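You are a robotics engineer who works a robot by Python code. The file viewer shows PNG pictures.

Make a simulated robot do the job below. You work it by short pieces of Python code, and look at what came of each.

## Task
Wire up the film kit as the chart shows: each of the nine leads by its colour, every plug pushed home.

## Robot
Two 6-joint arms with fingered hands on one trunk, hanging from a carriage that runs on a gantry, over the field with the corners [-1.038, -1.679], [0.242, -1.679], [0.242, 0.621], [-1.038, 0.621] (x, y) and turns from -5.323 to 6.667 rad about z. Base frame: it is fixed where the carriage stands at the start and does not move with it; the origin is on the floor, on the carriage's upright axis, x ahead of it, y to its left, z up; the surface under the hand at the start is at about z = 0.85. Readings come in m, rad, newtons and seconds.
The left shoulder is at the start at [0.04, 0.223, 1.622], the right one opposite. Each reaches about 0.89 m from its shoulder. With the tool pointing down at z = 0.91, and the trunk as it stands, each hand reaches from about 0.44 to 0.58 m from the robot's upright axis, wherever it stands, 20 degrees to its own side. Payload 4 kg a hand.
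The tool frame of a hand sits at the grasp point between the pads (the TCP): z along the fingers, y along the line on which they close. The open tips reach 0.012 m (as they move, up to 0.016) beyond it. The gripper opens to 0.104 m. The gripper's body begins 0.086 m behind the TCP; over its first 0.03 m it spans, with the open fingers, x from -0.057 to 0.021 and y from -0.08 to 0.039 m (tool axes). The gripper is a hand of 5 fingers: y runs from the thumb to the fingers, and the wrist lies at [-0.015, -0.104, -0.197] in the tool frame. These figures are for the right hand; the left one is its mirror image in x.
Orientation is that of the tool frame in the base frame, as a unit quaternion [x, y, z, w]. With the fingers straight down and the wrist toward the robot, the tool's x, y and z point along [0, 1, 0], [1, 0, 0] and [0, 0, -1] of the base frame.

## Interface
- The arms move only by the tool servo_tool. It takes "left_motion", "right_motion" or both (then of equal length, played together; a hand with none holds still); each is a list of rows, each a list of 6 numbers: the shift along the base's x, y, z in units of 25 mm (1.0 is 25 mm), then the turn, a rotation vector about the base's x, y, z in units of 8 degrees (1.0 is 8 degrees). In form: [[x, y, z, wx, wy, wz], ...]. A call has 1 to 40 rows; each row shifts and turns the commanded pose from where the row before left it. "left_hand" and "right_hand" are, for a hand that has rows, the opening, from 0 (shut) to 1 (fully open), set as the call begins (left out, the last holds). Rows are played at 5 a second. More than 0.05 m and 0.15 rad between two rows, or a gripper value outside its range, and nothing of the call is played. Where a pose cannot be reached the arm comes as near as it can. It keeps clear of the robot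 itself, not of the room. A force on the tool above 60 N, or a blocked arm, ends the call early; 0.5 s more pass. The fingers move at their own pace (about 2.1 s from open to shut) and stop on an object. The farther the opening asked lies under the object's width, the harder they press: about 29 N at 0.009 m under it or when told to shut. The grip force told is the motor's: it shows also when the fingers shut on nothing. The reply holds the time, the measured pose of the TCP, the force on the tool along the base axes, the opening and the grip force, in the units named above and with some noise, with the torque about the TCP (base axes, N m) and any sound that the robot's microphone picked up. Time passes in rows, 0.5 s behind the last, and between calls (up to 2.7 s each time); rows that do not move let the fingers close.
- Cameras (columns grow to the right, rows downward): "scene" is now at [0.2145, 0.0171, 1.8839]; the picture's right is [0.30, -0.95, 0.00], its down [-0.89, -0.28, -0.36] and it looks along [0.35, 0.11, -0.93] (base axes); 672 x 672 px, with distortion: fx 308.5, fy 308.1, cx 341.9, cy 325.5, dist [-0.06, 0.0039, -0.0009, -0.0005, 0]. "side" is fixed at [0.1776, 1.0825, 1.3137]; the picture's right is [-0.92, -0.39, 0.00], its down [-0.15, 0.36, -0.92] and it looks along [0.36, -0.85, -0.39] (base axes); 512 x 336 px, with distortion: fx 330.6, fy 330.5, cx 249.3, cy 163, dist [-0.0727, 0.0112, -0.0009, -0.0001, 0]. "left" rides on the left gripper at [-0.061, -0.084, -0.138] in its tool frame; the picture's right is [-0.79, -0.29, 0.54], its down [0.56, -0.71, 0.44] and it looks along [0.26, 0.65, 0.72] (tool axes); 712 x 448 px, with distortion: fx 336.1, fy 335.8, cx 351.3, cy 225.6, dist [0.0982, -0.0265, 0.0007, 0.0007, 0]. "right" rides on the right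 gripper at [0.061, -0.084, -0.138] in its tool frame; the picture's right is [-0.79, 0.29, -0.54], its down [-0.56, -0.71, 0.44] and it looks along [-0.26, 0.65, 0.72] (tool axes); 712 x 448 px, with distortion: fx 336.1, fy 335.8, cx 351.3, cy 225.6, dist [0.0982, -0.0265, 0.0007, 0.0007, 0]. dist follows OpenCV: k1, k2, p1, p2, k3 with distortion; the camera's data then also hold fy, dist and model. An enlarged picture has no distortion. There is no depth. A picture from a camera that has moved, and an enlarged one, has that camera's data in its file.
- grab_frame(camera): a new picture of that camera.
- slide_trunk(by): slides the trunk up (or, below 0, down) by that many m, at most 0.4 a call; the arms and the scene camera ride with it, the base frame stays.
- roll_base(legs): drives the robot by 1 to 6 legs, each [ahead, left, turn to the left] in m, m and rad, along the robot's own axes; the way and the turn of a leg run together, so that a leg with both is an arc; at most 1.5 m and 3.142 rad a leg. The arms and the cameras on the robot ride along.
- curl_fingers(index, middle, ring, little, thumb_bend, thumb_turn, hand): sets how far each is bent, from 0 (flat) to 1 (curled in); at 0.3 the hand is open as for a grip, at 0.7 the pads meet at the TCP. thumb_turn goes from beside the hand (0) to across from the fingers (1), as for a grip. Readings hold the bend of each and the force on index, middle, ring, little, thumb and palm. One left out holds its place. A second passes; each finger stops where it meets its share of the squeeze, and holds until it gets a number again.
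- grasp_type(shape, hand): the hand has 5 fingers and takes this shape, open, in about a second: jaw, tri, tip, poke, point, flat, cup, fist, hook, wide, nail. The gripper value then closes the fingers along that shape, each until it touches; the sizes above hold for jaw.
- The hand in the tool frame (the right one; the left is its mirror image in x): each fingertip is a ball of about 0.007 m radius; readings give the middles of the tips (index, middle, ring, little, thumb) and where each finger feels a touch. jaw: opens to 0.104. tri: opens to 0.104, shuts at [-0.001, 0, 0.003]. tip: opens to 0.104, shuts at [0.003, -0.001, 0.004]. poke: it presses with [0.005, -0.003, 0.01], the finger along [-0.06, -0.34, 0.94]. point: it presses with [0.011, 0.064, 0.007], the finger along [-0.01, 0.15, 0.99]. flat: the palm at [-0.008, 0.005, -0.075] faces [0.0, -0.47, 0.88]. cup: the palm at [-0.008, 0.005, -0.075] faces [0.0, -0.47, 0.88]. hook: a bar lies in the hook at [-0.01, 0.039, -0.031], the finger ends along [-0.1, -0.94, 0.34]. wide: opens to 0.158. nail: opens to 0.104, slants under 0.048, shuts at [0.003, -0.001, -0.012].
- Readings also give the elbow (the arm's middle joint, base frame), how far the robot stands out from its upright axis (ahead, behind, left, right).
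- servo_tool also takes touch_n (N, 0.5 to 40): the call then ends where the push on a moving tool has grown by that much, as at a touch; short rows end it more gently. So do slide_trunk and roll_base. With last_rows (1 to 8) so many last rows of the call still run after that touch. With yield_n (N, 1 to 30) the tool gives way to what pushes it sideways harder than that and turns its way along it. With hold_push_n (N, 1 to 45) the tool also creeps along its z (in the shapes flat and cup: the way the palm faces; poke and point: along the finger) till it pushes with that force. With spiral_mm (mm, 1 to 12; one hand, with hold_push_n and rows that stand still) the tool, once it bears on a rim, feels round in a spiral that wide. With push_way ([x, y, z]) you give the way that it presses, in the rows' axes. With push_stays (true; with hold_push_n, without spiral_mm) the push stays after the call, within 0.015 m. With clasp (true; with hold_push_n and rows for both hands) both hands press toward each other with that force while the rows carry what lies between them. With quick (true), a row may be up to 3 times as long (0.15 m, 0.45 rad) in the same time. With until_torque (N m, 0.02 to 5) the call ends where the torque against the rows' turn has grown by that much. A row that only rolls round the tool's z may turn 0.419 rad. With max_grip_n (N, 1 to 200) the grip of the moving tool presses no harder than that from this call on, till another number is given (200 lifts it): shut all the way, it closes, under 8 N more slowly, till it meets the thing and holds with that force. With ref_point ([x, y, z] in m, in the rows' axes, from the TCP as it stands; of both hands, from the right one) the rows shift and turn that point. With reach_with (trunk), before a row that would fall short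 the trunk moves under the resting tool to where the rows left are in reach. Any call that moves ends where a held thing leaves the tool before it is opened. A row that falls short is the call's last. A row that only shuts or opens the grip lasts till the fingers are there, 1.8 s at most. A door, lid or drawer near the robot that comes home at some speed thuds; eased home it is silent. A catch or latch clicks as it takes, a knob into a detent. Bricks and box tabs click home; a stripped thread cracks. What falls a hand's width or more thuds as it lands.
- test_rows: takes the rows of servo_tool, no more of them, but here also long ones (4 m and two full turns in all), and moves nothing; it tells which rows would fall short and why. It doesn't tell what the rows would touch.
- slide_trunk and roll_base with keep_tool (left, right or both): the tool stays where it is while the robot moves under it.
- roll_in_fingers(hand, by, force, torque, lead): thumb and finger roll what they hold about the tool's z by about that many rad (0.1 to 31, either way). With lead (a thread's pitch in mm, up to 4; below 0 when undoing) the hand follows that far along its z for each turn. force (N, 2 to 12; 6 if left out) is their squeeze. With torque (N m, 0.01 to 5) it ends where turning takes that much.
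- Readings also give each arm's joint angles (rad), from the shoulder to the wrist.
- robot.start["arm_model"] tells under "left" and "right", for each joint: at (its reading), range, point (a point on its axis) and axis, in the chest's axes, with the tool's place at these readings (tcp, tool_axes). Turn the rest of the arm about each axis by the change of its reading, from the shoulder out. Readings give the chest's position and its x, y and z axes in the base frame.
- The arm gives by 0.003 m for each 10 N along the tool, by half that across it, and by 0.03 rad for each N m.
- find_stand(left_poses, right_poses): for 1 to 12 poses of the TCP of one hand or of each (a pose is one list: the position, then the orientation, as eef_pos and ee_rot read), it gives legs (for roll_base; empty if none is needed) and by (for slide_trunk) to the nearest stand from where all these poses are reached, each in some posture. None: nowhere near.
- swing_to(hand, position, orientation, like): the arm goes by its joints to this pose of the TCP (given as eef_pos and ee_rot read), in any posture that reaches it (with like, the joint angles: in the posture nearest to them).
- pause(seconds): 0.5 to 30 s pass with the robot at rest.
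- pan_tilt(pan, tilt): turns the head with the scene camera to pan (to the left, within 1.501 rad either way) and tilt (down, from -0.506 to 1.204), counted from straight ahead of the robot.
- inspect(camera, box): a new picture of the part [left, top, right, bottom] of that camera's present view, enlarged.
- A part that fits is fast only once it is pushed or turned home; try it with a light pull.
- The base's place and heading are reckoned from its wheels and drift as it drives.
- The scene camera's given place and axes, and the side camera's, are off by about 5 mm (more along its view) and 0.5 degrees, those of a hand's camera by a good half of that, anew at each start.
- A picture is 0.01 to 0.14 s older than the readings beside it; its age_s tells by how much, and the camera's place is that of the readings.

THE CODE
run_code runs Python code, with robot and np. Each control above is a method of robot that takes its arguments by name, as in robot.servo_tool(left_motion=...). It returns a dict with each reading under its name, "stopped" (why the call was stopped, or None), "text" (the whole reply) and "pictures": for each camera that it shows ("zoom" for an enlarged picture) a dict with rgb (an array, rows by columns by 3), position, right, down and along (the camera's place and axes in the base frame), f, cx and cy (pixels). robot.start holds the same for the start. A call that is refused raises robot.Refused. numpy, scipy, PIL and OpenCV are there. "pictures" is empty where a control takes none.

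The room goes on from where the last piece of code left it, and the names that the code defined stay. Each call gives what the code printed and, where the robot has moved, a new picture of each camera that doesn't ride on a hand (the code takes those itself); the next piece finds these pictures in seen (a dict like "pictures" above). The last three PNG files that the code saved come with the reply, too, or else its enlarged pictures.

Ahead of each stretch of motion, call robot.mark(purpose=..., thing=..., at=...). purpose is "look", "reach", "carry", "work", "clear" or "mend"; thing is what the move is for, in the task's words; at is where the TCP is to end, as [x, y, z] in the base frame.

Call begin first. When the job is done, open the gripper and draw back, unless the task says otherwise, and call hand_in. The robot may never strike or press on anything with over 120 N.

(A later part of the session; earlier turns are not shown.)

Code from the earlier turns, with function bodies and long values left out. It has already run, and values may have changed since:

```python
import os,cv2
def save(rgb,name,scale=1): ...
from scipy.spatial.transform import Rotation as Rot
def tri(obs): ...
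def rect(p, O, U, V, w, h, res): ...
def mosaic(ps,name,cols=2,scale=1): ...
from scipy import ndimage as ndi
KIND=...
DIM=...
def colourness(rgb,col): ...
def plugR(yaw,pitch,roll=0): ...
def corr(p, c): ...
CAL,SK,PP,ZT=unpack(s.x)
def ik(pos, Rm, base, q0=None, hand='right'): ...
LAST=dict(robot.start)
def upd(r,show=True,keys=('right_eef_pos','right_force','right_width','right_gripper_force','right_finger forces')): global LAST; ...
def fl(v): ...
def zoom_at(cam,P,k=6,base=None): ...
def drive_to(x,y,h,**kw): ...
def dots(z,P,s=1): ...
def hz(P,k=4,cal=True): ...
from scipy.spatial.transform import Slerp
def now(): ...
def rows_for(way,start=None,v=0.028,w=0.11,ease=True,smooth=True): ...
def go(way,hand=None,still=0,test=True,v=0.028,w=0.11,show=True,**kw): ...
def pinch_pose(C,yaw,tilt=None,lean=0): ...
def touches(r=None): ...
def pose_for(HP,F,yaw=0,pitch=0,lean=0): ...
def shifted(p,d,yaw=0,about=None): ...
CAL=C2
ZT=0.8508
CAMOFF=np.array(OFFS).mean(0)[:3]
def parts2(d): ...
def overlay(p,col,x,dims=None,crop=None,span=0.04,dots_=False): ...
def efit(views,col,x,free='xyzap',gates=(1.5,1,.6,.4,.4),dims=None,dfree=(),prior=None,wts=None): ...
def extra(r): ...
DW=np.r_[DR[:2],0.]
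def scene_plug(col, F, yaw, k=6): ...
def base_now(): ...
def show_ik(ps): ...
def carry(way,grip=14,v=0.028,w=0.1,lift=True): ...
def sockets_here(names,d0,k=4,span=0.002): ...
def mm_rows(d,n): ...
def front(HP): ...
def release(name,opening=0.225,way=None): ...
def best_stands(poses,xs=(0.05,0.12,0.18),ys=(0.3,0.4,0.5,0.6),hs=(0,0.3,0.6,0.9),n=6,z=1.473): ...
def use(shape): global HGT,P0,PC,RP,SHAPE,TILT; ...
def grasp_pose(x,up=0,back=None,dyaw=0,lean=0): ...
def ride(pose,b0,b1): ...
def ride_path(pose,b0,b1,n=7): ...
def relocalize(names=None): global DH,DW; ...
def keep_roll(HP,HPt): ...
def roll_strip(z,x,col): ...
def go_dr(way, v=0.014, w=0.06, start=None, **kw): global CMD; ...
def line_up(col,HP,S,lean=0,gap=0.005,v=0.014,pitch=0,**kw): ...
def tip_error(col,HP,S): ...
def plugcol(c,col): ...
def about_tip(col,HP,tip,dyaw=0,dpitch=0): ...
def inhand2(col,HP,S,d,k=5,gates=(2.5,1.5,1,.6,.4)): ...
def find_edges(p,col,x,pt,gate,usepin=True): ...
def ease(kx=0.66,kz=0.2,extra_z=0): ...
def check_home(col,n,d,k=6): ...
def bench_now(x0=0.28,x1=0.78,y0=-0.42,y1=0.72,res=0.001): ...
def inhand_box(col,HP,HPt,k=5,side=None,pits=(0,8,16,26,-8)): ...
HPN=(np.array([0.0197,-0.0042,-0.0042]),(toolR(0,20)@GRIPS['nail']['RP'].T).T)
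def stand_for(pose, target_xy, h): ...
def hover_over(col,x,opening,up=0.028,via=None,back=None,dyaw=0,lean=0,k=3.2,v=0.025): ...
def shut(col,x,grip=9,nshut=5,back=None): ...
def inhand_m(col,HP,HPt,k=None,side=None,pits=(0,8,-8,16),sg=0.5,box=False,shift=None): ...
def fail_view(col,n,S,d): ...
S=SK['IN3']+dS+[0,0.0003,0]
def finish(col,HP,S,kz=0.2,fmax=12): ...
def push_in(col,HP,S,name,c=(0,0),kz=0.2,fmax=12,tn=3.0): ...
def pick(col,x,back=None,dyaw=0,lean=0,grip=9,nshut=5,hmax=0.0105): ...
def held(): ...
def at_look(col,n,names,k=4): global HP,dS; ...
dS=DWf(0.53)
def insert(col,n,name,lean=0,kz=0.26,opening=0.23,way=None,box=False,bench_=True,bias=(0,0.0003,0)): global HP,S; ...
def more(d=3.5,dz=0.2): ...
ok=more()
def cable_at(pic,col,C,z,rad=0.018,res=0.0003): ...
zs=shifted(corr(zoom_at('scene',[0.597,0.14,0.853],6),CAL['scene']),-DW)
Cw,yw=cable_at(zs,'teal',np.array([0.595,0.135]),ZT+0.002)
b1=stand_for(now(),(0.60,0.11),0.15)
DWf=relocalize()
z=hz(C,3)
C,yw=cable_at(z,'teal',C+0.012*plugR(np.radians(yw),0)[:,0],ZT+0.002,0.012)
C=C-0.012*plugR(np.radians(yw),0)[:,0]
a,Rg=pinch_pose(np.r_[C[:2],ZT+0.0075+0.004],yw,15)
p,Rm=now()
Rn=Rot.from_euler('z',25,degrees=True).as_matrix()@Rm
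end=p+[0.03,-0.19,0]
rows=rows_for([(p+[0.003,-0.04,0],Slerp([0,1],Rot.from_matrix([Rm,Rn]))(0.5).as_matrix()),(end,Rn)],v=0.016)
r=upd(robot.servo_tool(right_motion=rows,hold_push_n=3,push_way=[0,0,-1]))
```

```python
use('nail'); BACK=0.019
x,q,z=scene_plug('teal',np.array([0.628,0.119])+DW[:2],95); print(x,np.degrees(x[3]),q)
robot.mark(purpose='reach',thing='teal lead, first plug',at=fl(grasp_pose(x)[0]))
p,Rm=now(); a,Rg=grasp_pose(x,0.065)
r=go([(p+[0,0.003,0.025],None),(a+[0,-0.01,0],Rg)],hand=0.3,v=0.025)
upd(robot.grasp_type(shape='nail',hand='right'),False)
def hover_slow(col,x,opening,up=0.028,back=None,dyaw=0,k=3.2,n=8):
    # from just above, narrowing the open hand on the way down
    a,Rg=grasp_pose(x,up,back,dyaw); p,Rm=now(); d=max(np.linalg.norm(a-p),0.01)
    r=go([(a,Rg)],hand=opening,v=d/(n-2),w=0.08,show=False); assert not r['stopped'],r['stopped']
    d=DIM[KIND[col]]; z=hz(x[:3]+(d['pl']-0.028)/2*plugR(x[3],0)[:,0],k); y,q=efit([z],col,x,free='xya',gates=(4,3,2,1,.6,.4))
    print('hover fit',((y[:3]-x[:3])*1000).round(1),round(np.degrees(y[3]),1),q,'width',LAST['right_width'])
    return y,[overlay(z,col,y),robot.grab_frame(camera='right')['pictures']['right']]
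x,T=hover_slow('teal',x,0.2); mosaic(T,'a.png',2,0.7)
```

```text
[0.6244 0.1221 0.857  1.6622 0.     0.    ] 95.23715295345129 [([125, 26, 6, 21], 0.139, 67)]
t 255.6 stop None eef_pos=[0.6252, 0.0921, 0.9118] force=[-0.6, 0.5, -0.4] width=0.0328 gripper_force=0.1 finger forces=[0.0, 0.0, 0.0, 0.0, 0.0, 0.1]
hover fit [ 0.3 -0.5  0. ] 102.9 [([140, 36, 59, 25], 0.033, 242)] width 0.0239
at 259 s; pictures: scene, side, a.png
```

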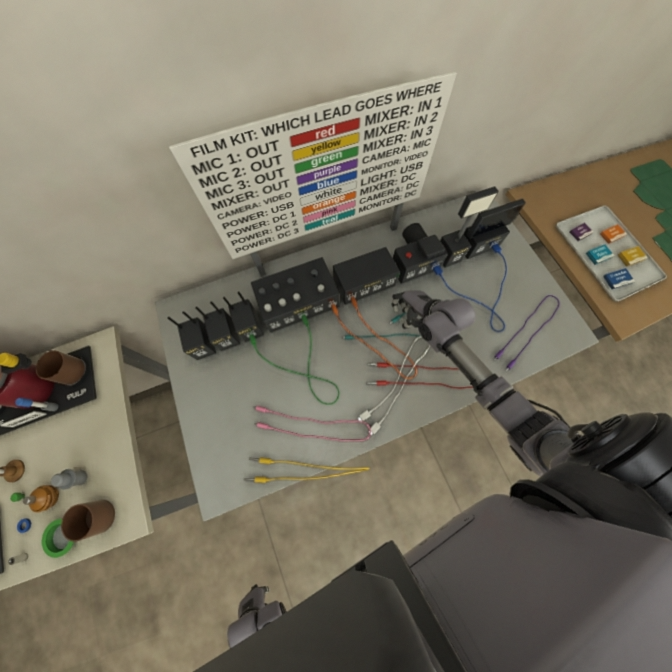

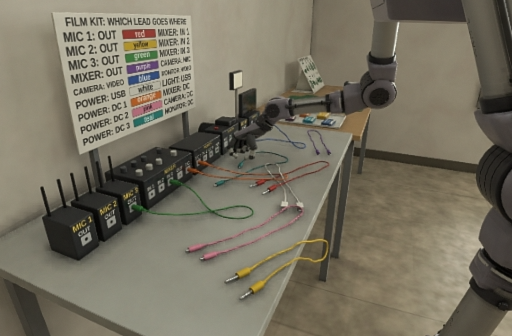

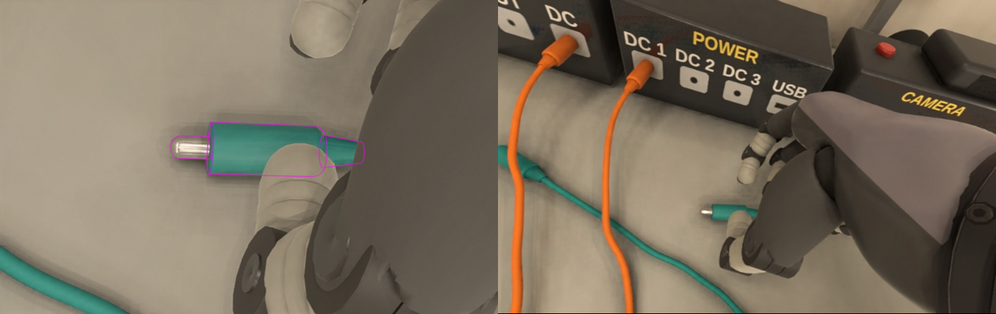

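```python
HP,zg,y=pick('teal',x); HP_table=HP
robot.mark(purpose='carry',thing='teal lead, first plug, to MONITOR DC, drawing the other plug clear',at=fl(pose_for(HP,SK['NDC'])[0]))
p,Rm=now(); carry([(p+[0,0,0.045],None),pose_for(HP,[0.635,0.06,0.93],50),pose_for(HP,[0.645,-0.02,0.93],-5)],v=0.022,w=0.11); assert held()
b1=(0.20,0.08,0.05); print(ride_path(now(),base_now(),b1).round(3).T)
r=drive_to(*b1); assert held(); DWf=relocalize()
bench_now(x0=0.35,y0=-0.5,y1=0.4)
```

```text
down: tips above bench [7.7 8. ] [0.1, 0.1, 0.0, 0.0, 0.6, 0.0] True
t 263.9 stop None eef_pos=[0.6302, 0.1047, 0.8454] force=[-1.1, 0.6, 4.2] width=0.0091 gripper_force=9.3 finger forces=[6.5, 0.0, 0.0, 0.0, 8.9, 0.0]
gripped [ 0.0205 -0.0051 -0.0063] [ 0.8967 -0.2811  0.342 ] [([156, 14, 68, 27], 0.063, 196)] [array([ 0.0043,  0.004 , -0.0126]), array([ 0.0008, -0.0064, -0.0112])] tips [0.007  0.0065]
t 268.8 stop None eef_pos=[0.6282, -0.0198, 0.9182] force=[-0.2, 0.0, -0.3] width=0.0052 gripper_force=13.8 finger forces=[13.3, 0.0, 0.0, 0.1, 12.5, 0.0]
[[ 0.628  0.632  0.634  0.635  0.636  0.635  0.633]
 [-0.02  -0.082 -0.145 -0.207 -0.27  -0.332 -0.395]
 [ 0.149  0.16   0.17   0.179  0.187  0.194  0.2  ]]
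t 271.3 stop None eef_pos=[0.6343, -0.4073, 0.9176] force=[0.5, -0.3, -0.3] width=0.0052 robot x, y, heading=[0.2027, 0.0634, 0.05]
drift [-2.3 -2.   0. ] heading 0.0002 n 12
at 271 s; pictures: scene, side, top.png
```

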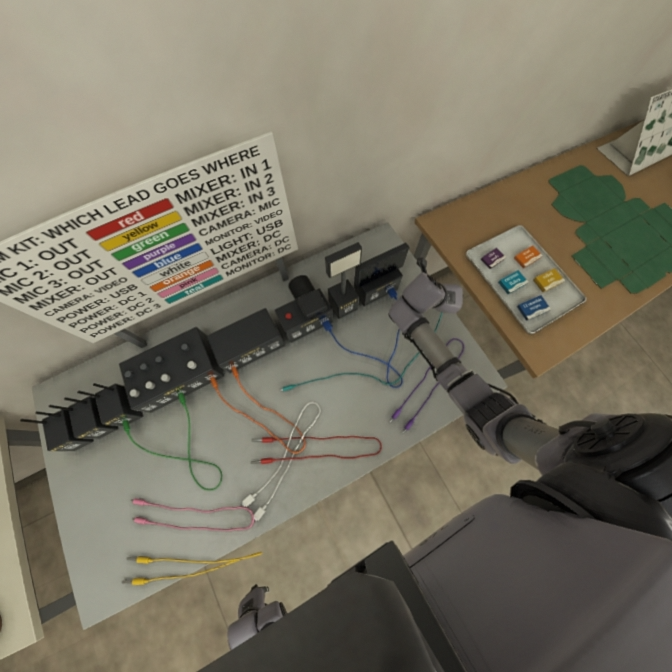

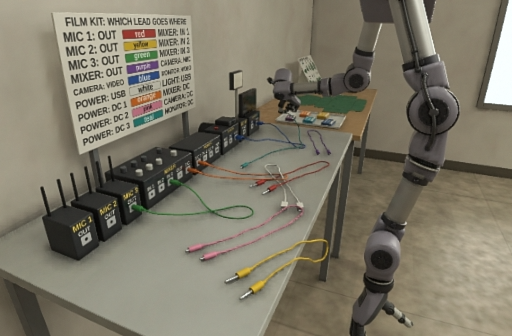

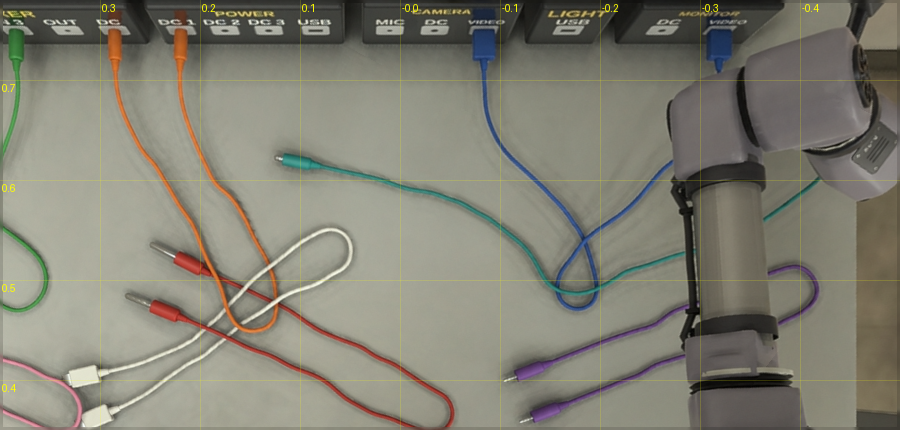

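```python
dS=DWf(-0.25); look=pose_for(HP,SK['NDC']+dS-[0.0095+0.06,0,-0.018])
carry([pose_for(HP,[0.655,-0.29,0.928],-2),look],lift=False,v=0.025); assert held()
at_look('teal','NDC',('NDC',))
```

```text
t 273.6 stop None eef_pos=[0.6469, -0.2509, 0.8943] force=[-0.7, 1.5, -0.8] width=0.0051 gripper_force=6.3 finger forces=[9.4, 0.1, 0.0, 0.0, 9.5, 0.0]
in hand [-0.6  4.1 -0.1] [([95, 20, 60, 37], 0.038, 200)] back 19.4 off [0.3 1.  0. ] others [(200, [-0.6, 4.1]), (199, [-0.6, 4.0]), (166, [-3.0, -0.8])]
sockets at [-1.6 -2.6 -0.6] [0.983] -> [-1.7 -2.3 -0.1]
at 274 s; pictures: scene, side, a.png
```

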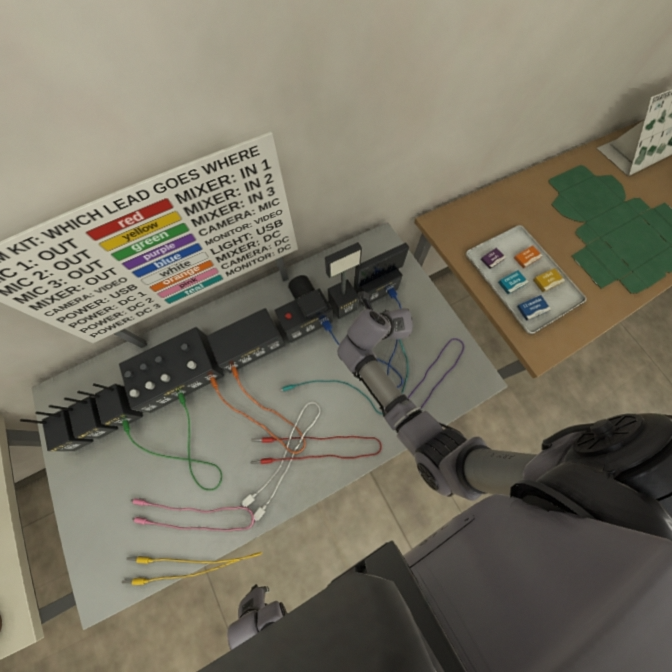

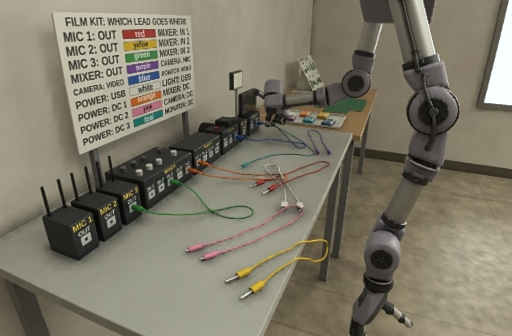

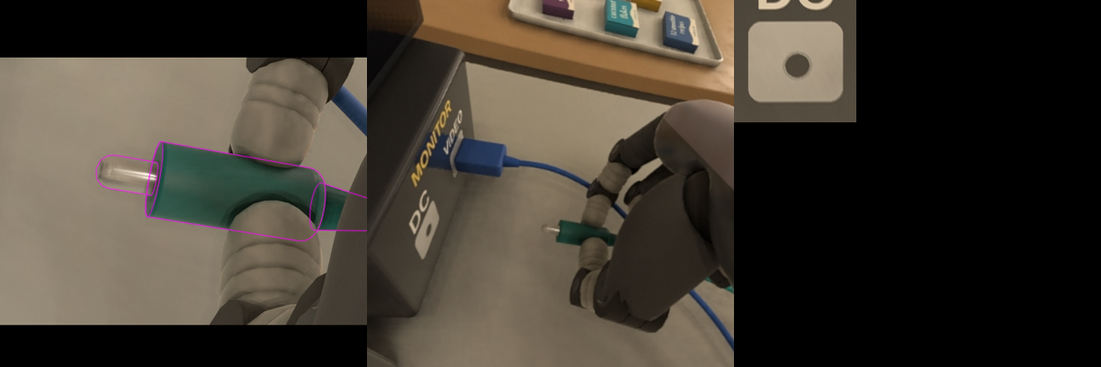

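```python
zs=shifted(corr(zoom_at('scene',[0.79,-0.16,1.03],6),CAL['scene']),-DW); zd=corr(zoom_at('side',[0.76,-0.16,1.03],6),CAL['side'])
p,Rm=now(); a,Ri=pose_for(HP,SK['NDC']); print('camera at home',a+Ri@CAMOFF,'now',p+Rm@CAMOFF,'wrist',a+Ri@[-0.015,-0.104,-0.197])
mosaic([zs,cv2.resize(zd['rgb'],None,fx=2,fy=2)[:,200:900]],'a.png',2)
```

```text
camera at home [ 0.7571 -0.1741  1.0317] now [ 0.6786 -0.1756  1.0494] wrist [ 0.6756 -0.1311  1.0665]
at 274 s; pictures: a.png
```

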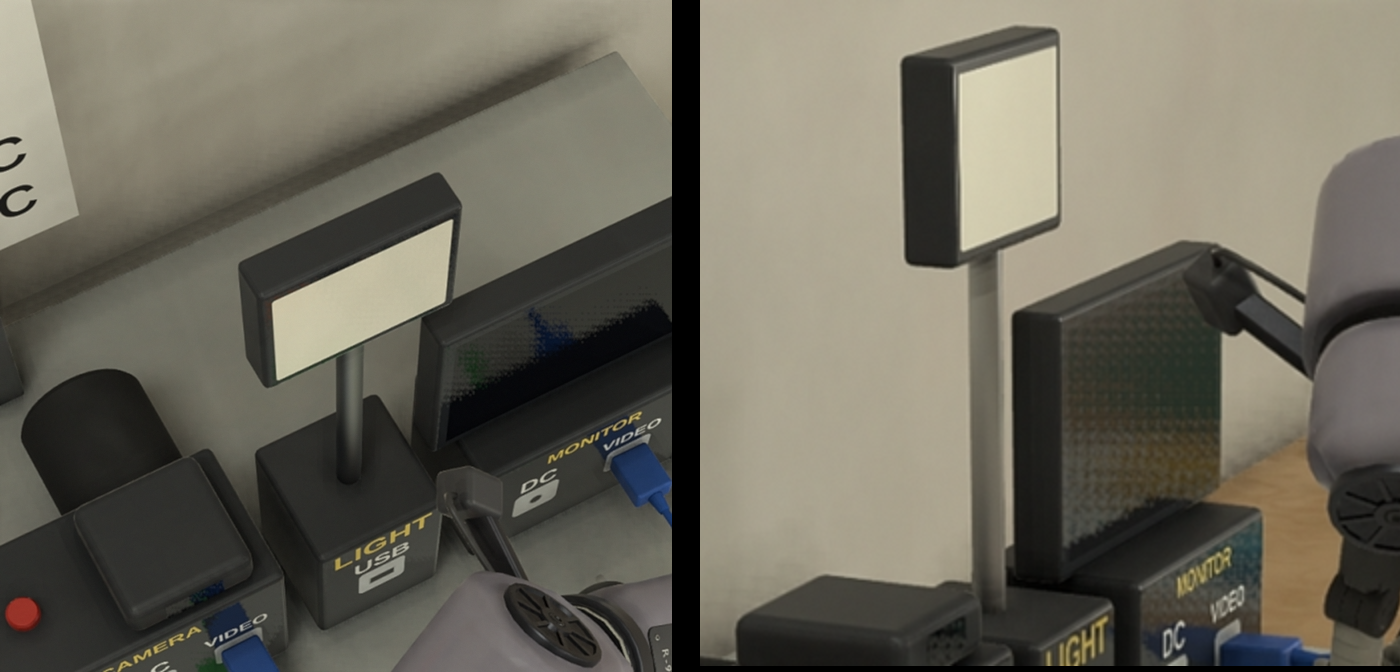

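```python
def sd(u,v): return ((u-700+200)/2,v/2)
for nm,a_,b_ in (('lamp lower left',(276,378),sd(962,251)),('lamp lower right',(447,301),sd(1056,217)),('lamp upper left',(272,301),sd(959,74)),('screen top left',(441,340),sd(1060,318)),('pole foot',(349,478),sd(990,610)),('cam body',(468,492),sd(1218,290))):
    print(nm,tri([(zs,a_),(zd,b_)]))
save(np.zeros((8,8,3)),'a.png')
```

```text
lamp lower left (array([ 0.7592, -0.119 ,  1.0761]), [0.8, 0.8])
lamp lower right (array([ 0.7596, -0.199 ,  1.0745]), [0.1, 0.1])
lamp upper left (array([ 0.7587, -0.1189,  1.1342]), [0.4, 0.4])
screen top left (array([ 0.7607, -0.2003,  1.039 ]), [1.6, 1.6])
pole foot (array([ 0.7675, -0.1573,  0.9405]), [0.6, 0.6])
cam body (array([ 0.6843, -0.1669,  1.0599]), [0.1, 0.1])
at 274 s; pictures: a.png
```

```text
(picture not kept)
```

```python
p,Rm=now(); CB=Rm.T@(np.array([0.6843,-0.1669,1.0599])+DW-p); print('camera body in tool',CB)
a,Ri=pose_for(HP,SK['NDC'],lean=22); print('camera body',a+Ri@CB,'wrist',a+Ri@[-0.015,-0.104,-0.197]); show_ik([(a,Ri)])
assert (a+Ri@CB)[1]>-0.122
t=robot.test_rows(right_motion=rows_for([pose_for(HP,SK['NDC']+dS-[.025,0,0],lean=22),pose_for(HP,SK['NDC']+dS,lean=22)]))['text']; print(t[:200])
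assert t.startswith('every row')
insert('teal','NDC','MONITOR DC',lean=22,kz=0.2,opening=0.215,way=[[-0.008,0.005,0.017],[-0.06,0.01,0.05]],bench_=False)
```

```text
camera body in tool [ 0.0666 -0.0925 -0.1477]
camera body [ 0.7612 -0.1167  1.0006] wrist [ 0.6756 -0.0739  1.0097]
[ 0.4  -0.14  0.    0.54 -1.24 -1.38  2.61] 0.0
every row is in reach
right fingertips at the last pose, as now bent (base frame): [[0.712, -0.258, 0.897], [0.687, -0.226, 0.926], [0.67, -0.22, 0.927], [0.655, -0.213, 0.924], [0.711, -0.239, 0.888]
in hand [ -1.5  -0.5 -21.7] [([75, 20, 68, 40], 0.058, 194)] back 19.4 off [0.2 0.7 0.1] others [(193, [-1.5, -0.5])]
tip-S [-5.  -0.5 -0.4] yaw,pitch -1.4 -0.5 reading-cmd [-1.8 -1.9  1.4]
slid: front-S [-8.1 -1.6  0.2] depth 1.4 force [-1.0, -0.7, -0.2] grip 9.6 True []
at 279 s; pictures: scene, side, a.png
```

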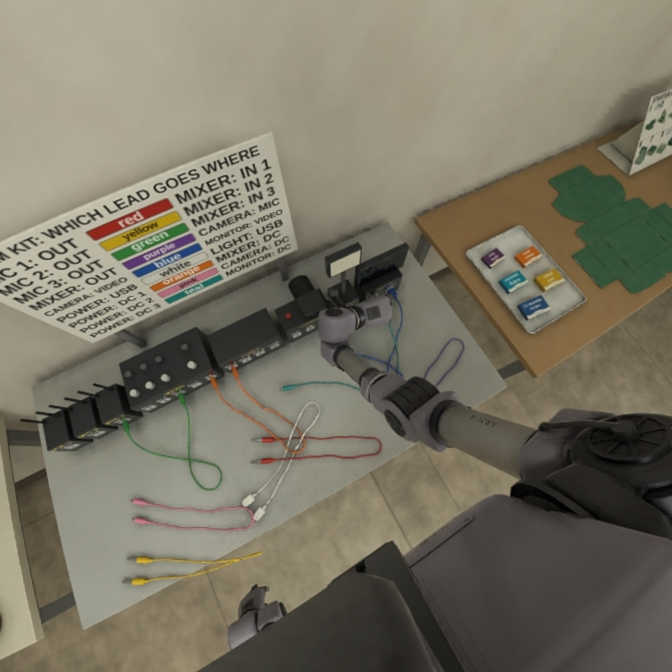

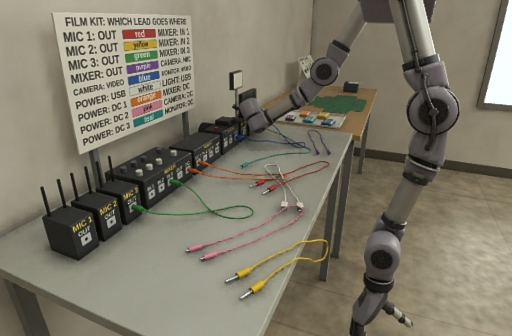

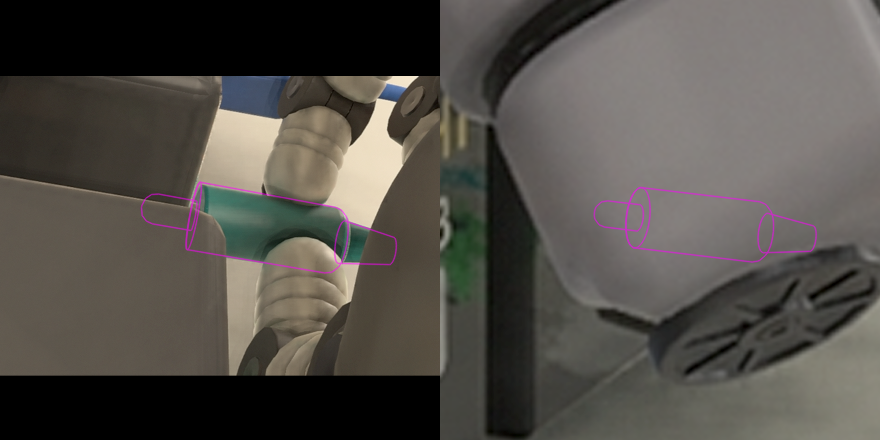

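```python
r=upd(robot.servo_tool(right_motion=mm_rows([0.3,1.1,0],1)+mm_rows([6,0,0.5],6),touch_n=4)); F=front(HP); print(((F-S)*1000).round(1))
ok=False
if S[0]-F[0]<0.0066:
    ok=finish('teal',HP,S,kz=0.2)
if ok:
    ease(kz=0.22); release('teal plug in MONITOR DC',0.215,[[-0.008,0.005,0.017],[-0.06,0.01,0.05]]); mosaic(check_home('teal','NDC',dS),'a.png',2,0.8)
else: fail_view('teal','NDC',S,dS)
```

```text
t 280.1 stop stopped in row 5 (right hand): the force on the tool changed by as much as was asked; the commanded pose now lies on the row's line, as far along as the tool got eef_pos=[0.7062, -0.2527, 0.8814] force=[-1.2, 0.3, 0.0] width=0.0055 gripper_force=13.4 finger forces=[11.6, 0.0, 0.0, 0.0, 11.3, 0.1]
[-6.2 -0.1 -0.3]
pressed: front-S [ 3.8 -0.7 -0.2] force [-9.7, 0.6, -1.0] grip 13.8 False ['heard: snap']
eased [-1.7, 1.7, -0.1] []
TEST right hand would fall short: row 8 (row 8: the arm would meet the robot's body; short by 0.004 m and 0.0 rad; another posture of the arm reaches the last pose; with reach_with the robot looks for a place from which the rows are in reach)
right fingertips at the last pose, as now bent (base frame): [[0.653, -0.254, 0.95], [0.633, -0.218, 0.968], [0.617, -0.209, 0.968], [0.601, -0.202, 0.968], [0.657, -0.221, 0.936]]
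Traceback (most recent call last):
  File "code89", line 7, in <module>
    ease(kz=0.22); release('teal plug in MONITOR DC',0.215,[[-0.008,0.005,0.017],[-0.06,0.01,0.05]]); mosaic(check_home('teal','NDC',dS),'a.png',2,0.8)
                   ~~~~~~~^^^^^^^^^^^^^^^^^^^^^^^^^^^^^^^^^^^^^^^^^^^^^^^^^^^^^^^^^^^^^^^^^^^^^^^^^^
  File "code43", line 11, in release
    p,Rm=now(); r=go([(p+w,None) for w in (way or [[-0.005,0,0.02],[-0.05,0,0.055]])],v=0.016); print(extra(r)); return r
                  ~~^^^^^^^^^^^^^^^^^^^^^^^^^^^^^^^^^^^^^^^^^^^^^^^^^^^^^^^^^^^^^^^^^^^^^^^^^^
  File "code16", line 6, in go
    if not t.startswith('every row is in reach'): print('TEST',t); raise RuntimeError('rows fall short')
                                                                   ^^^^^^^^^^^^^^^^^^^^^^^^^^^^^^^^^^^^^
RuntimeError: rows fall short
at 285 s; pictures: scene, side
```

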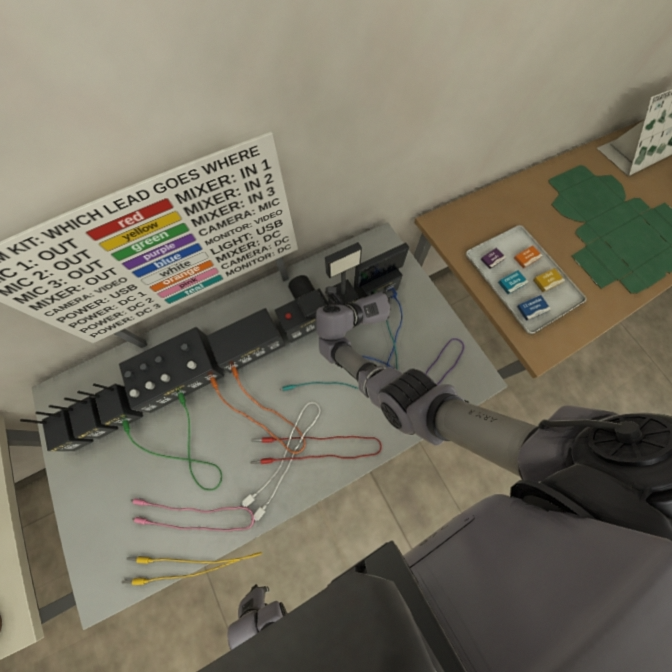

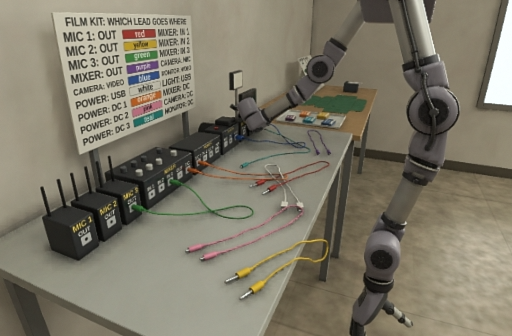

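```python
p,Rm=now(); un=lambda d:Rot.from_euler('x',d,degrees=True).as_matrix()@Rm
r=go([(p+[-0.008,0.005,0.016],Rm),(p+[-0.035,0.002,0.035],un(2)),(p+[-0.068,-0.003,0.055],un(20))],v=0.016,w=0.09); print(extra(r))
mosaic(check_home('teal','NDC',dS),'a.png',2,0.8); bench_now()
```

```text
t 287.6 stop None eef_pos=[0.6463, -0.2553, 0.9363] force=[0.2, -0.8, 0.2] width=0.0229 gripper_force=0.1 finger forces=[0.0, 0.1, 0.0, 0.1, 0.0, 0.1]
[]
home: front-S [-0.2  0.6 -0.6] [-0.3  1.5] [([225, 54, 0, 0], 0.033, 230)]
at 288 s; pictures: scene, side, a.png, top.png
```

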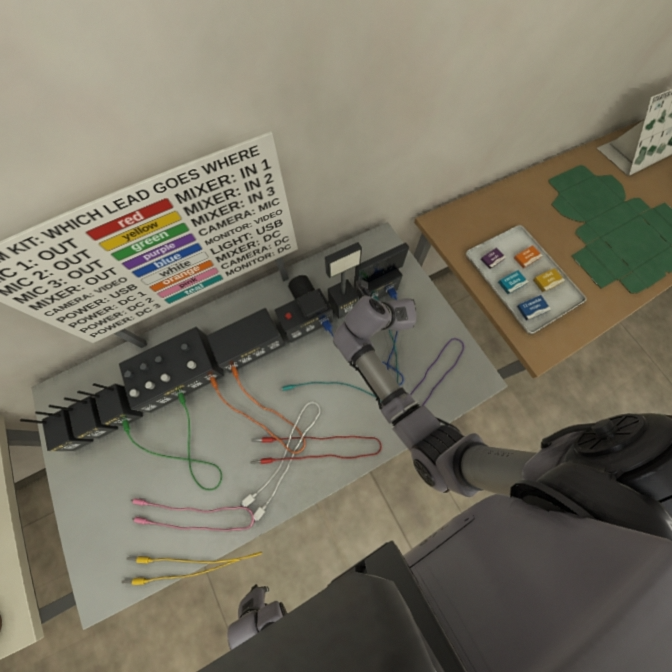

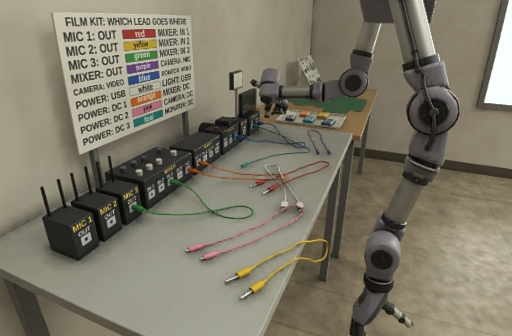

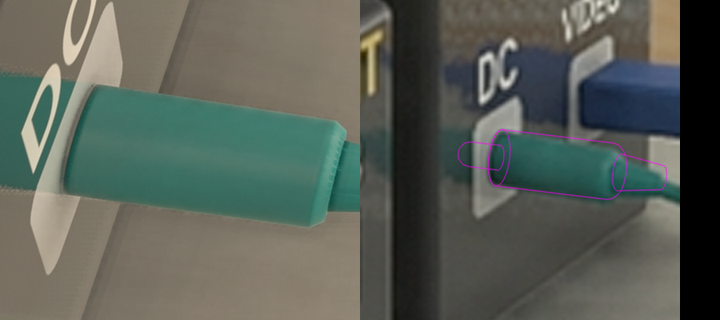

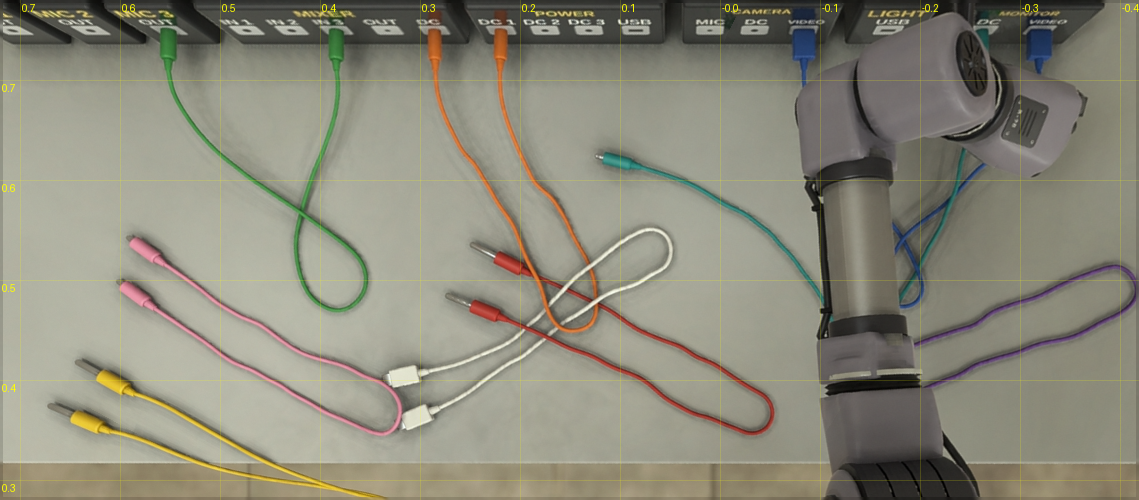

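```python
x,q,z=scene_plug('teal',np.array([0.622,0.118])+DW[:2],78); print(x,np.degrees(x[3]),q); xw=x.copy(); xw[:3]-=DWf(x[1])
b1=stand_for(now(),(0.635,0.09),0.08); print(b1,ride_path(now(),base_now(),b1).round(3).T,ik(*grasp_pose(xw),(*b1,1.473)),ik(*pose_for(HPN,SK['DC3']),(*b1,1.473)))
robot.mark(purpose='reach',thing='teal lead, second plug',at=fl(grasp_pose(xw)[0]))
drive_to(*b1); DWf=relocalize()
x=xw.copy(); x[:3]+=DWf(x[1]); x,T=hover_over('teal',x,0.205); mosaic(T[:1],'a.png',1,0.7)
HP,zg,y=pick('teal',x); HP_table=HP
dS=DWf(0.127); robot.mark(purpose='carry',thing='teal lead, second plug, to POWER DC 3',at=fl(pose_for(HP,SK['DC3'])[0]))
p,Rm=now(); carry([(p+[0,0.003,0.03],None),pose_for(HP,SK['DC3']+dS-[0.0095+0.06,0,-0.012])],v=0.02,w=0.12); assert held()
at_look('teal','DC3',('DC3','PUSB','DC2'))
```

```text
[0.6185 0.1138 0.857  1.3228 0.     0.    ] 75.79167806542092 [([136, 34, 25, 0], 0.12, 98)]
(0.1813784117741954, 0.3941206227393471, 0.08) [[ 0.647  0.646  0.644  0.642  0.64   0.638  0.635]
 [-0.255 -0.197 -0.14  -0.082 -0.025  0.033  0.09 ]
 [ 0.203  0.2    0.197  0.193  0.19   0.186  0.181]] (array([-0.2268,  0.1553,  0.    ,  1.5205,  0.0221, -0.6111,  0.7746]), 2.316211864153046e-11) (array([ 0.2976, -0.144 ,  0.    ,  0.9242, -0.8705, -1.2925,  2.3447]), 2.8681633709770112e-11)
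t 290.1 stop None eef_pos=[0.6345, 0.1061, 0.9378] force=[0.0, 0.8, -0.9] width=0.0229 robot x, y, heading=[0.1769, 0.4116, 0.085]
drift [-2.3 -0.4  0. ] heading 0.0006 n 9
hover fit [1.  0.2 0. ] 75.7 [([148, 22, 67, 17], 0.051, 227)] width 0.0229
down: tips above bench [7.8 7.5] [0.0, 0.1, 0.0, 0.0, 1.9, 0.0] True
t 298.8 stop None eef_pos=[0.6156, 0.0971, 0.8447] force=[0.6, -0.8, 2.6] width=0.0078 gripper_force=9.0 finger forces=[7.3, 0.0, 0.0, 0.0, 7.5, 0.0]
gripped [ 0.0204 -0.0056 -0.0064] [ 0.9007 -0.2725  0.3385] [([154, 13, 64, 37], 0.06, 212)] [array([ 0.0052,  0.0046, -0.0114]), array([ 0.0002, -0.0083, -0.0125])] tips [0.0058 0.0063]
t 302.7 stop None eef_pos=[0.6439, 0.1272, 0.8904] force=[0.4, 0.2, 0.0] width=0.0062 gripper_force=6.7 finger forces=[5.9, 0.0, 0.0, 0.1, 5.9, 0.1]
in hand [ 3.9  0.1 -0.1] [([115, 19, 69, 38], 0.043, 216)] back 18.8 off [ 0.3  0.7 -0.1] others [(197, [3.4, -0.9]), (196, [3.4, -0.9]), (171, [1.8, -4.0])]
sockets at [-3.2 -1.7 -0. ] [0.981, 0.982, 0.981] -> [-3.2 -1.6  0.1]
at 303 s; pictures: scene, side, a.png
```

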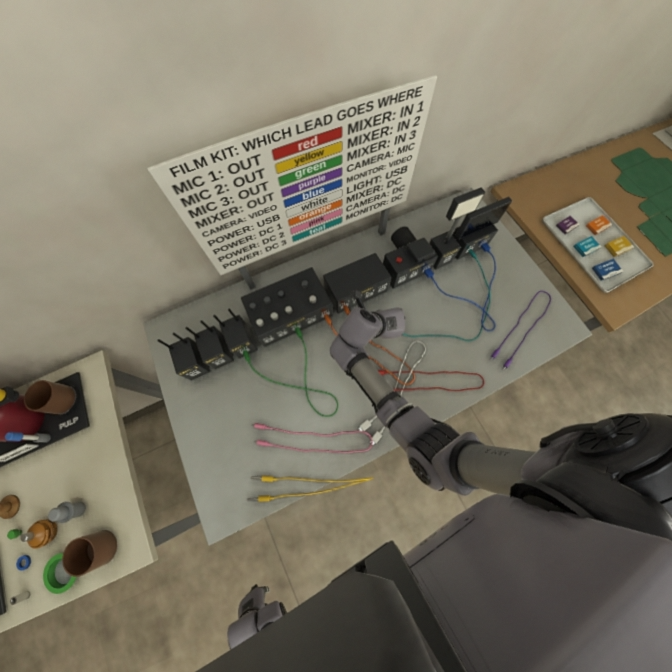

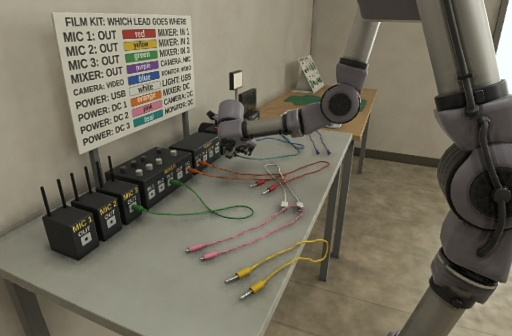

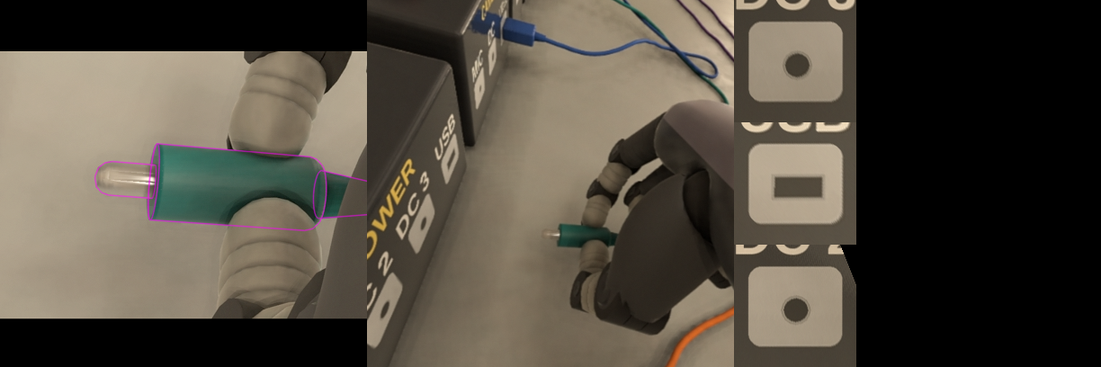

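```python
def insert(col,n,name,lean=0,kz=0.24,opening=0.215,way=None,box=False,bench_=True,bias=(0,0.0009,0)):
    global HP,S
    S=SK[n]+dS+np.array(bias)
    line_up(col,HP,S,lean=lean,gap=0.005)
    HP,z,x=inhand_m(col,HP,HP_table,pits=(0,5),box=box); e,yw,pt=tip_error(col,HP,S)
    if abs(yw)>4 or abs(pt)>4 or np.abs(e[1:]).max()>0.003: fail_view(col,n,S,dS); print('NOT IN LINE'); return False
    ok=push_in(col,HP,S,name,c=-e[1:]*1000*0.7,kz=kz,fmax=13)
    if not ok and LAST['right_force'][0]<-6 and front(HP)[0]>S[0]-0.002: ok=more()
    if ok: done(col,n,name,kz,opening,way,bench_)
    else: fail_view(col,n,S,dS)
    return ok
def done(col,n,name,kz=0.24,opening=0.215,way=None,bench_=True):
    ease(kx=0.72,kz=kz+0.03); release('%s plug in %s'%(col,name),opening,way); T=check_home(col,n,dS); mosaic(T,'a.png',2,0.8)
    if bench_: bench_now()
insert('teal','DC3','POWER DC 3')
```

```text
in hand [-2.5  1.3  0.1] [([93, 19, 67, 40], 0.055, 202)] back 19.3 off [ 0.2  0.6 -0. ] others [(202, [-2.5, 1.3])]
tip-S [-4.5 -1.1  0.4] yaw,pitch -2.4 1.1 reading-cmd [ 0.9  0.2 -2.8]
slid: front-S [-6.3 -0.1 -1.1] depth 3.2 force [-0.6, 0.0, 0.8] grip 10.3 True []
pressed: front-S [ 3.7 -1.4 -0.7] force [-9.3, -1.1, -0.7] grip 14.1 False ['heard: snap']
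eased [-3.3, -0.5, 0.5] []
t 313.9 stop None eef_pos=[0.6659, 0.1286, 0.9346] force=[0.1, 0.2, -0.2] width=0.0232 gripper_force=0.1 finger forces=[0.1, 0.0, 0.0, 0.1, 0.0, 0.0]
[]
home: front-S [-0.3 -0.9 -3. ] [-2.1 -1.6] [([219, 53, 0, 0], 0.058, 234)]
at 314 s; pictures: scene, side, a.png, top.png
```

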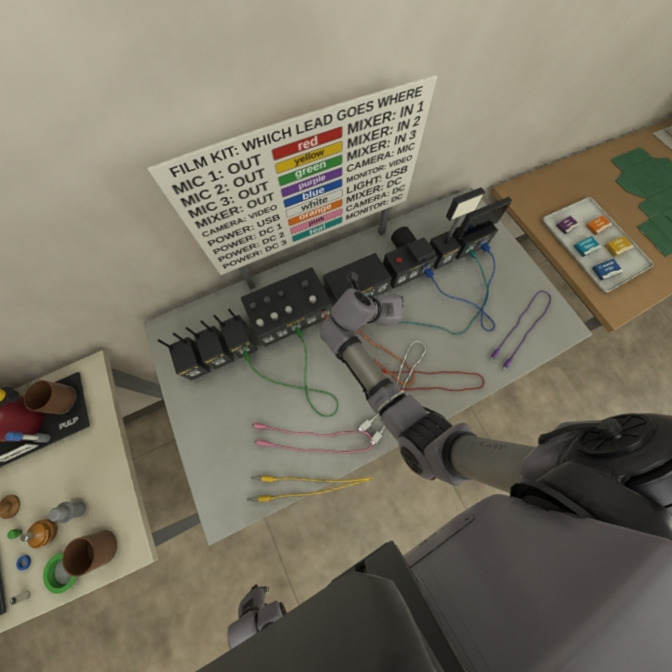

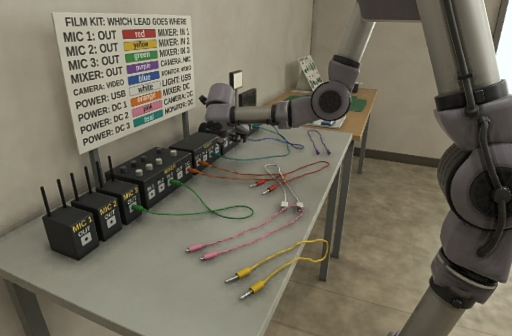

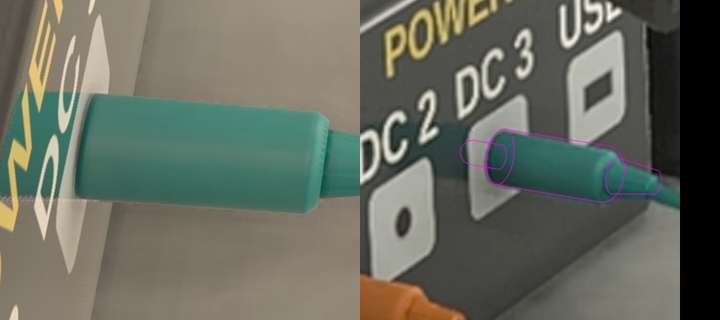

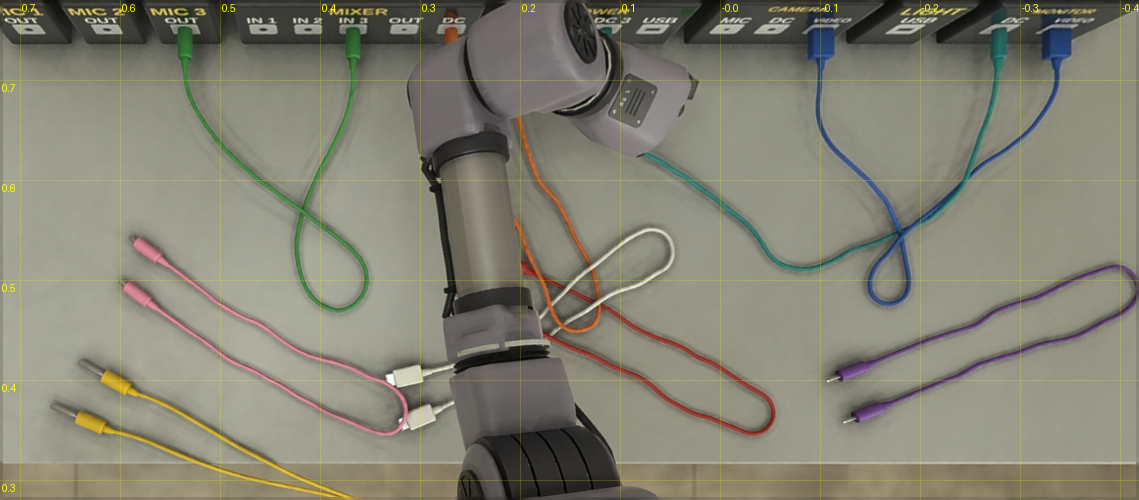

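```python
x,q,z=scene_plug('pink',np.array([0.494,0.592])+DW[:2],54); print(x,np.degrees(x[3]),q); xw=x.copy(); xw[:3]-=DWf(x[1])
for h in (0.55,0.7,0.85):
    b1=stand_for(now(),(0.50,0.55),h); print(np.round(b1,3),ik(*grasp_pose(xw),(*b1,1.473))[0].round(2),ride_path(now(),base_now(),b1)[:,0].max())
best_stands([grasp_pose(xw),grasp_pose(xw,0.06)],xs=(-0.08,0.0,0.08),ys=(0.5,0.6),hs=(0.4,0.6,0.8),n=4)
save(overlay(z,'pink',x,crop=200),'a.png')
```

```text
[0.4911 0.5918 0.857  0.939  0.     0.    ] 53.801309802938384 [([138, 35, 40, 0], 0.144, 89)]
[-0.061  0.585  0.55 ] [ 0.   -0.13  0.    1.19 -0.88 -0.95  1.98] 0.664568481757379
[-0.06   0.501  0.7  ] [ 0.06 -0.15  0.    1.12 -0.92 -1.04  2.12] 0.664568481757379
[-0.046  0.418  0.85 ] [ 0.12 -0.16  0.    1.03 -0.93 -1.14  2.26] 0.664568481757379
(0.68, -0.08, 0.6, 0.6, [[-0.0, -0.0, 1.2, -0.8, -1.0, 2.0], [-0.0, -0.1, 1.5, -0.7, -1.1, 1.8]])
(0.68, -0.08, 0.5, 0.8, [[0.0, -0.0, 1.2, -0.8, -1.1, 2.2], [-0.0, -0.1, 1.4, -0.8, -1.2, 2.0]])
(0.55, -0.08, 0.6, 0.8, [[-0.2, 0.1, 1.4, -0.6, -1.1, 2.1], [-0.2, 0.1, 1.6, -0.6, -1.2, 2.0]])
(0.43, 0.0, 0.6, 0.8, [[-0.3, -0.0, 1.5, -0.8, -1.1, 2.2], [-0.4, -0.0, 1.7, -0.7, -1.2, 2.0]])
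at 314 s; pictures: a.png
```

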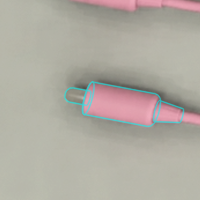

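```python
robot.mark(purpose='reach',thing='pink lead, first plug',at=fl(grasp_pose(xw)[0]))
drive_to(-0.06,0.58,0.6); DWf=relocalize()
x=xw.copy(); x[:3]+=DWf(x[1]); x,T=hover_over('pink',x,0.205); mosaic(T,'a.png',2,0.6)
HP,zg,y=pick('pink',x); HP_table=HP
b0=base_now(); b1=(0.18,0.44,0.08); look=pose_for(HP,SK['DC2']+DW-[0.0095+0.075,0,-0.085],lean=-8); pre=ride(look,b1,b0); show_ik([pre]); print(ride_path(pre,b0,b1).round(3).T)
robot.mark(purpose='carry',thing='pink lead, first plug, to POWER DC 2',at=fl(pose_for(HP,SK['DC2'])[0]))
p,Rm=now(); carry([(p+[0,0,0.03],None),pre],v=0.025); assert held()
drive_to(*b1); assert held(); DWf=relocalize(); dS=DWf(0.168)
carry([pose_for(HP,SK['DC2']+dS-[0.0095+0.06,0,-0.025],lean=-8)],lift=False,v=0.02); assert held()
HP,z,x=inhand_m('pink',HP,HP_table); dS,T=sockets_here(('DC2','PUSB'),dS)
mosaic([overlay(z,'pink',x,crop=408,span=0.03),robot.grab_frame(camera='right')['pictures']['right']['rgb'][20:428,100:508],np.vstack(T)],'b.png',3,0.9)
```

```text
t 316.2 stop None eef_pos=[0.5057, 0.5707, 0.9343] force=[-0.1, 0.3, -0.2] width=0.023 robot x, y, heading=[-0.0597, 0.5871, 0.572]
drift [-1.6  1.7  0. ] heading 0.0008 n 10
hover fit [ 0.1 -1.7  0. ] 53.6 [([117, 11, 66, 24], 0.045, 203)] width 0.0224
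down: tips above bench [7.4 7.2] [0.1, 0.0, 0.1, 0.0, 1.9, 0.0] True
t 323.6 stop None eef_pos=[0.4816, 0.5782, 0.8444] force=[-0.9, -0.2, 3.2] width=0.0069 gripper_force=9.1 finger forces=[8.0, 0.0, 0.0, 0.1, 9.6, 0.0]
gripped [ 0.0205 -0.006  -0.0058] [ 0.895  -0.2853  0.343 ] [([120, 15, 67, 40], 0.041, 211)] [array([ 0.0049,  0.0041, -0.0124]), array([ 0.   , -0.008, -0.011])] tips [0.0071 0.0066]
[ 0.02 -0.19  0.    1.63 -0.74 -1.57  2.04] 0.0
[[ 0.463  0.504  0.54   0.571  0.596  0.616  0.63 ]
 [ 0.564  0.505  0.443  0.379  0.312  0.243  0.172]
 [-0.06  -0.015  0.028  0.069  0.108  0.145  0.18 ]]
t 326.1 stop None eef_pos=[0.4621, 0.5638, 0.9638] force=[0.4, 0.2, 0.8] width=0.0058 gripper_force=6.3 finger forces=[5.9, 0.1, 0.1, 0.0, 5.5, 0.1]
t 328.3 stop None eef_pos=[0.6346, 0.1848, 0.9636] force=[0.1, 0.5, -0.1] width=0.0058 robot x, y, heading=[0.1881, 0.4525, 0.088]
drift [-2.4 -0.3  0. ] heading 0.0004 n 9
t 330.3 stop None eef_pos=[0.6448, 0.1718, 0.9029] force=[-0.6, -0.4, -0.4] width=0.0058 gripper_force=6.4 finger forces=[5.7, 0.0, 0.0, 0.1, 5.5, 0.0]
in hand [0.  1.1 8.1] [([158, 20, 67, 37], 0.055, 239)] back 19.0 off [ 0.2  0.6 -0.1] others [(238, [0.0, 1.1]), (238, [0.0, 1.1]), (238, [0.0, 1.0])]
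sockets at [-3.2 -1.6 -0.7] [0.965, 0.973] -> [-3.3 -1.4 -0.2]
at 330 s; pictures: scene, side, a.png, b.png
```

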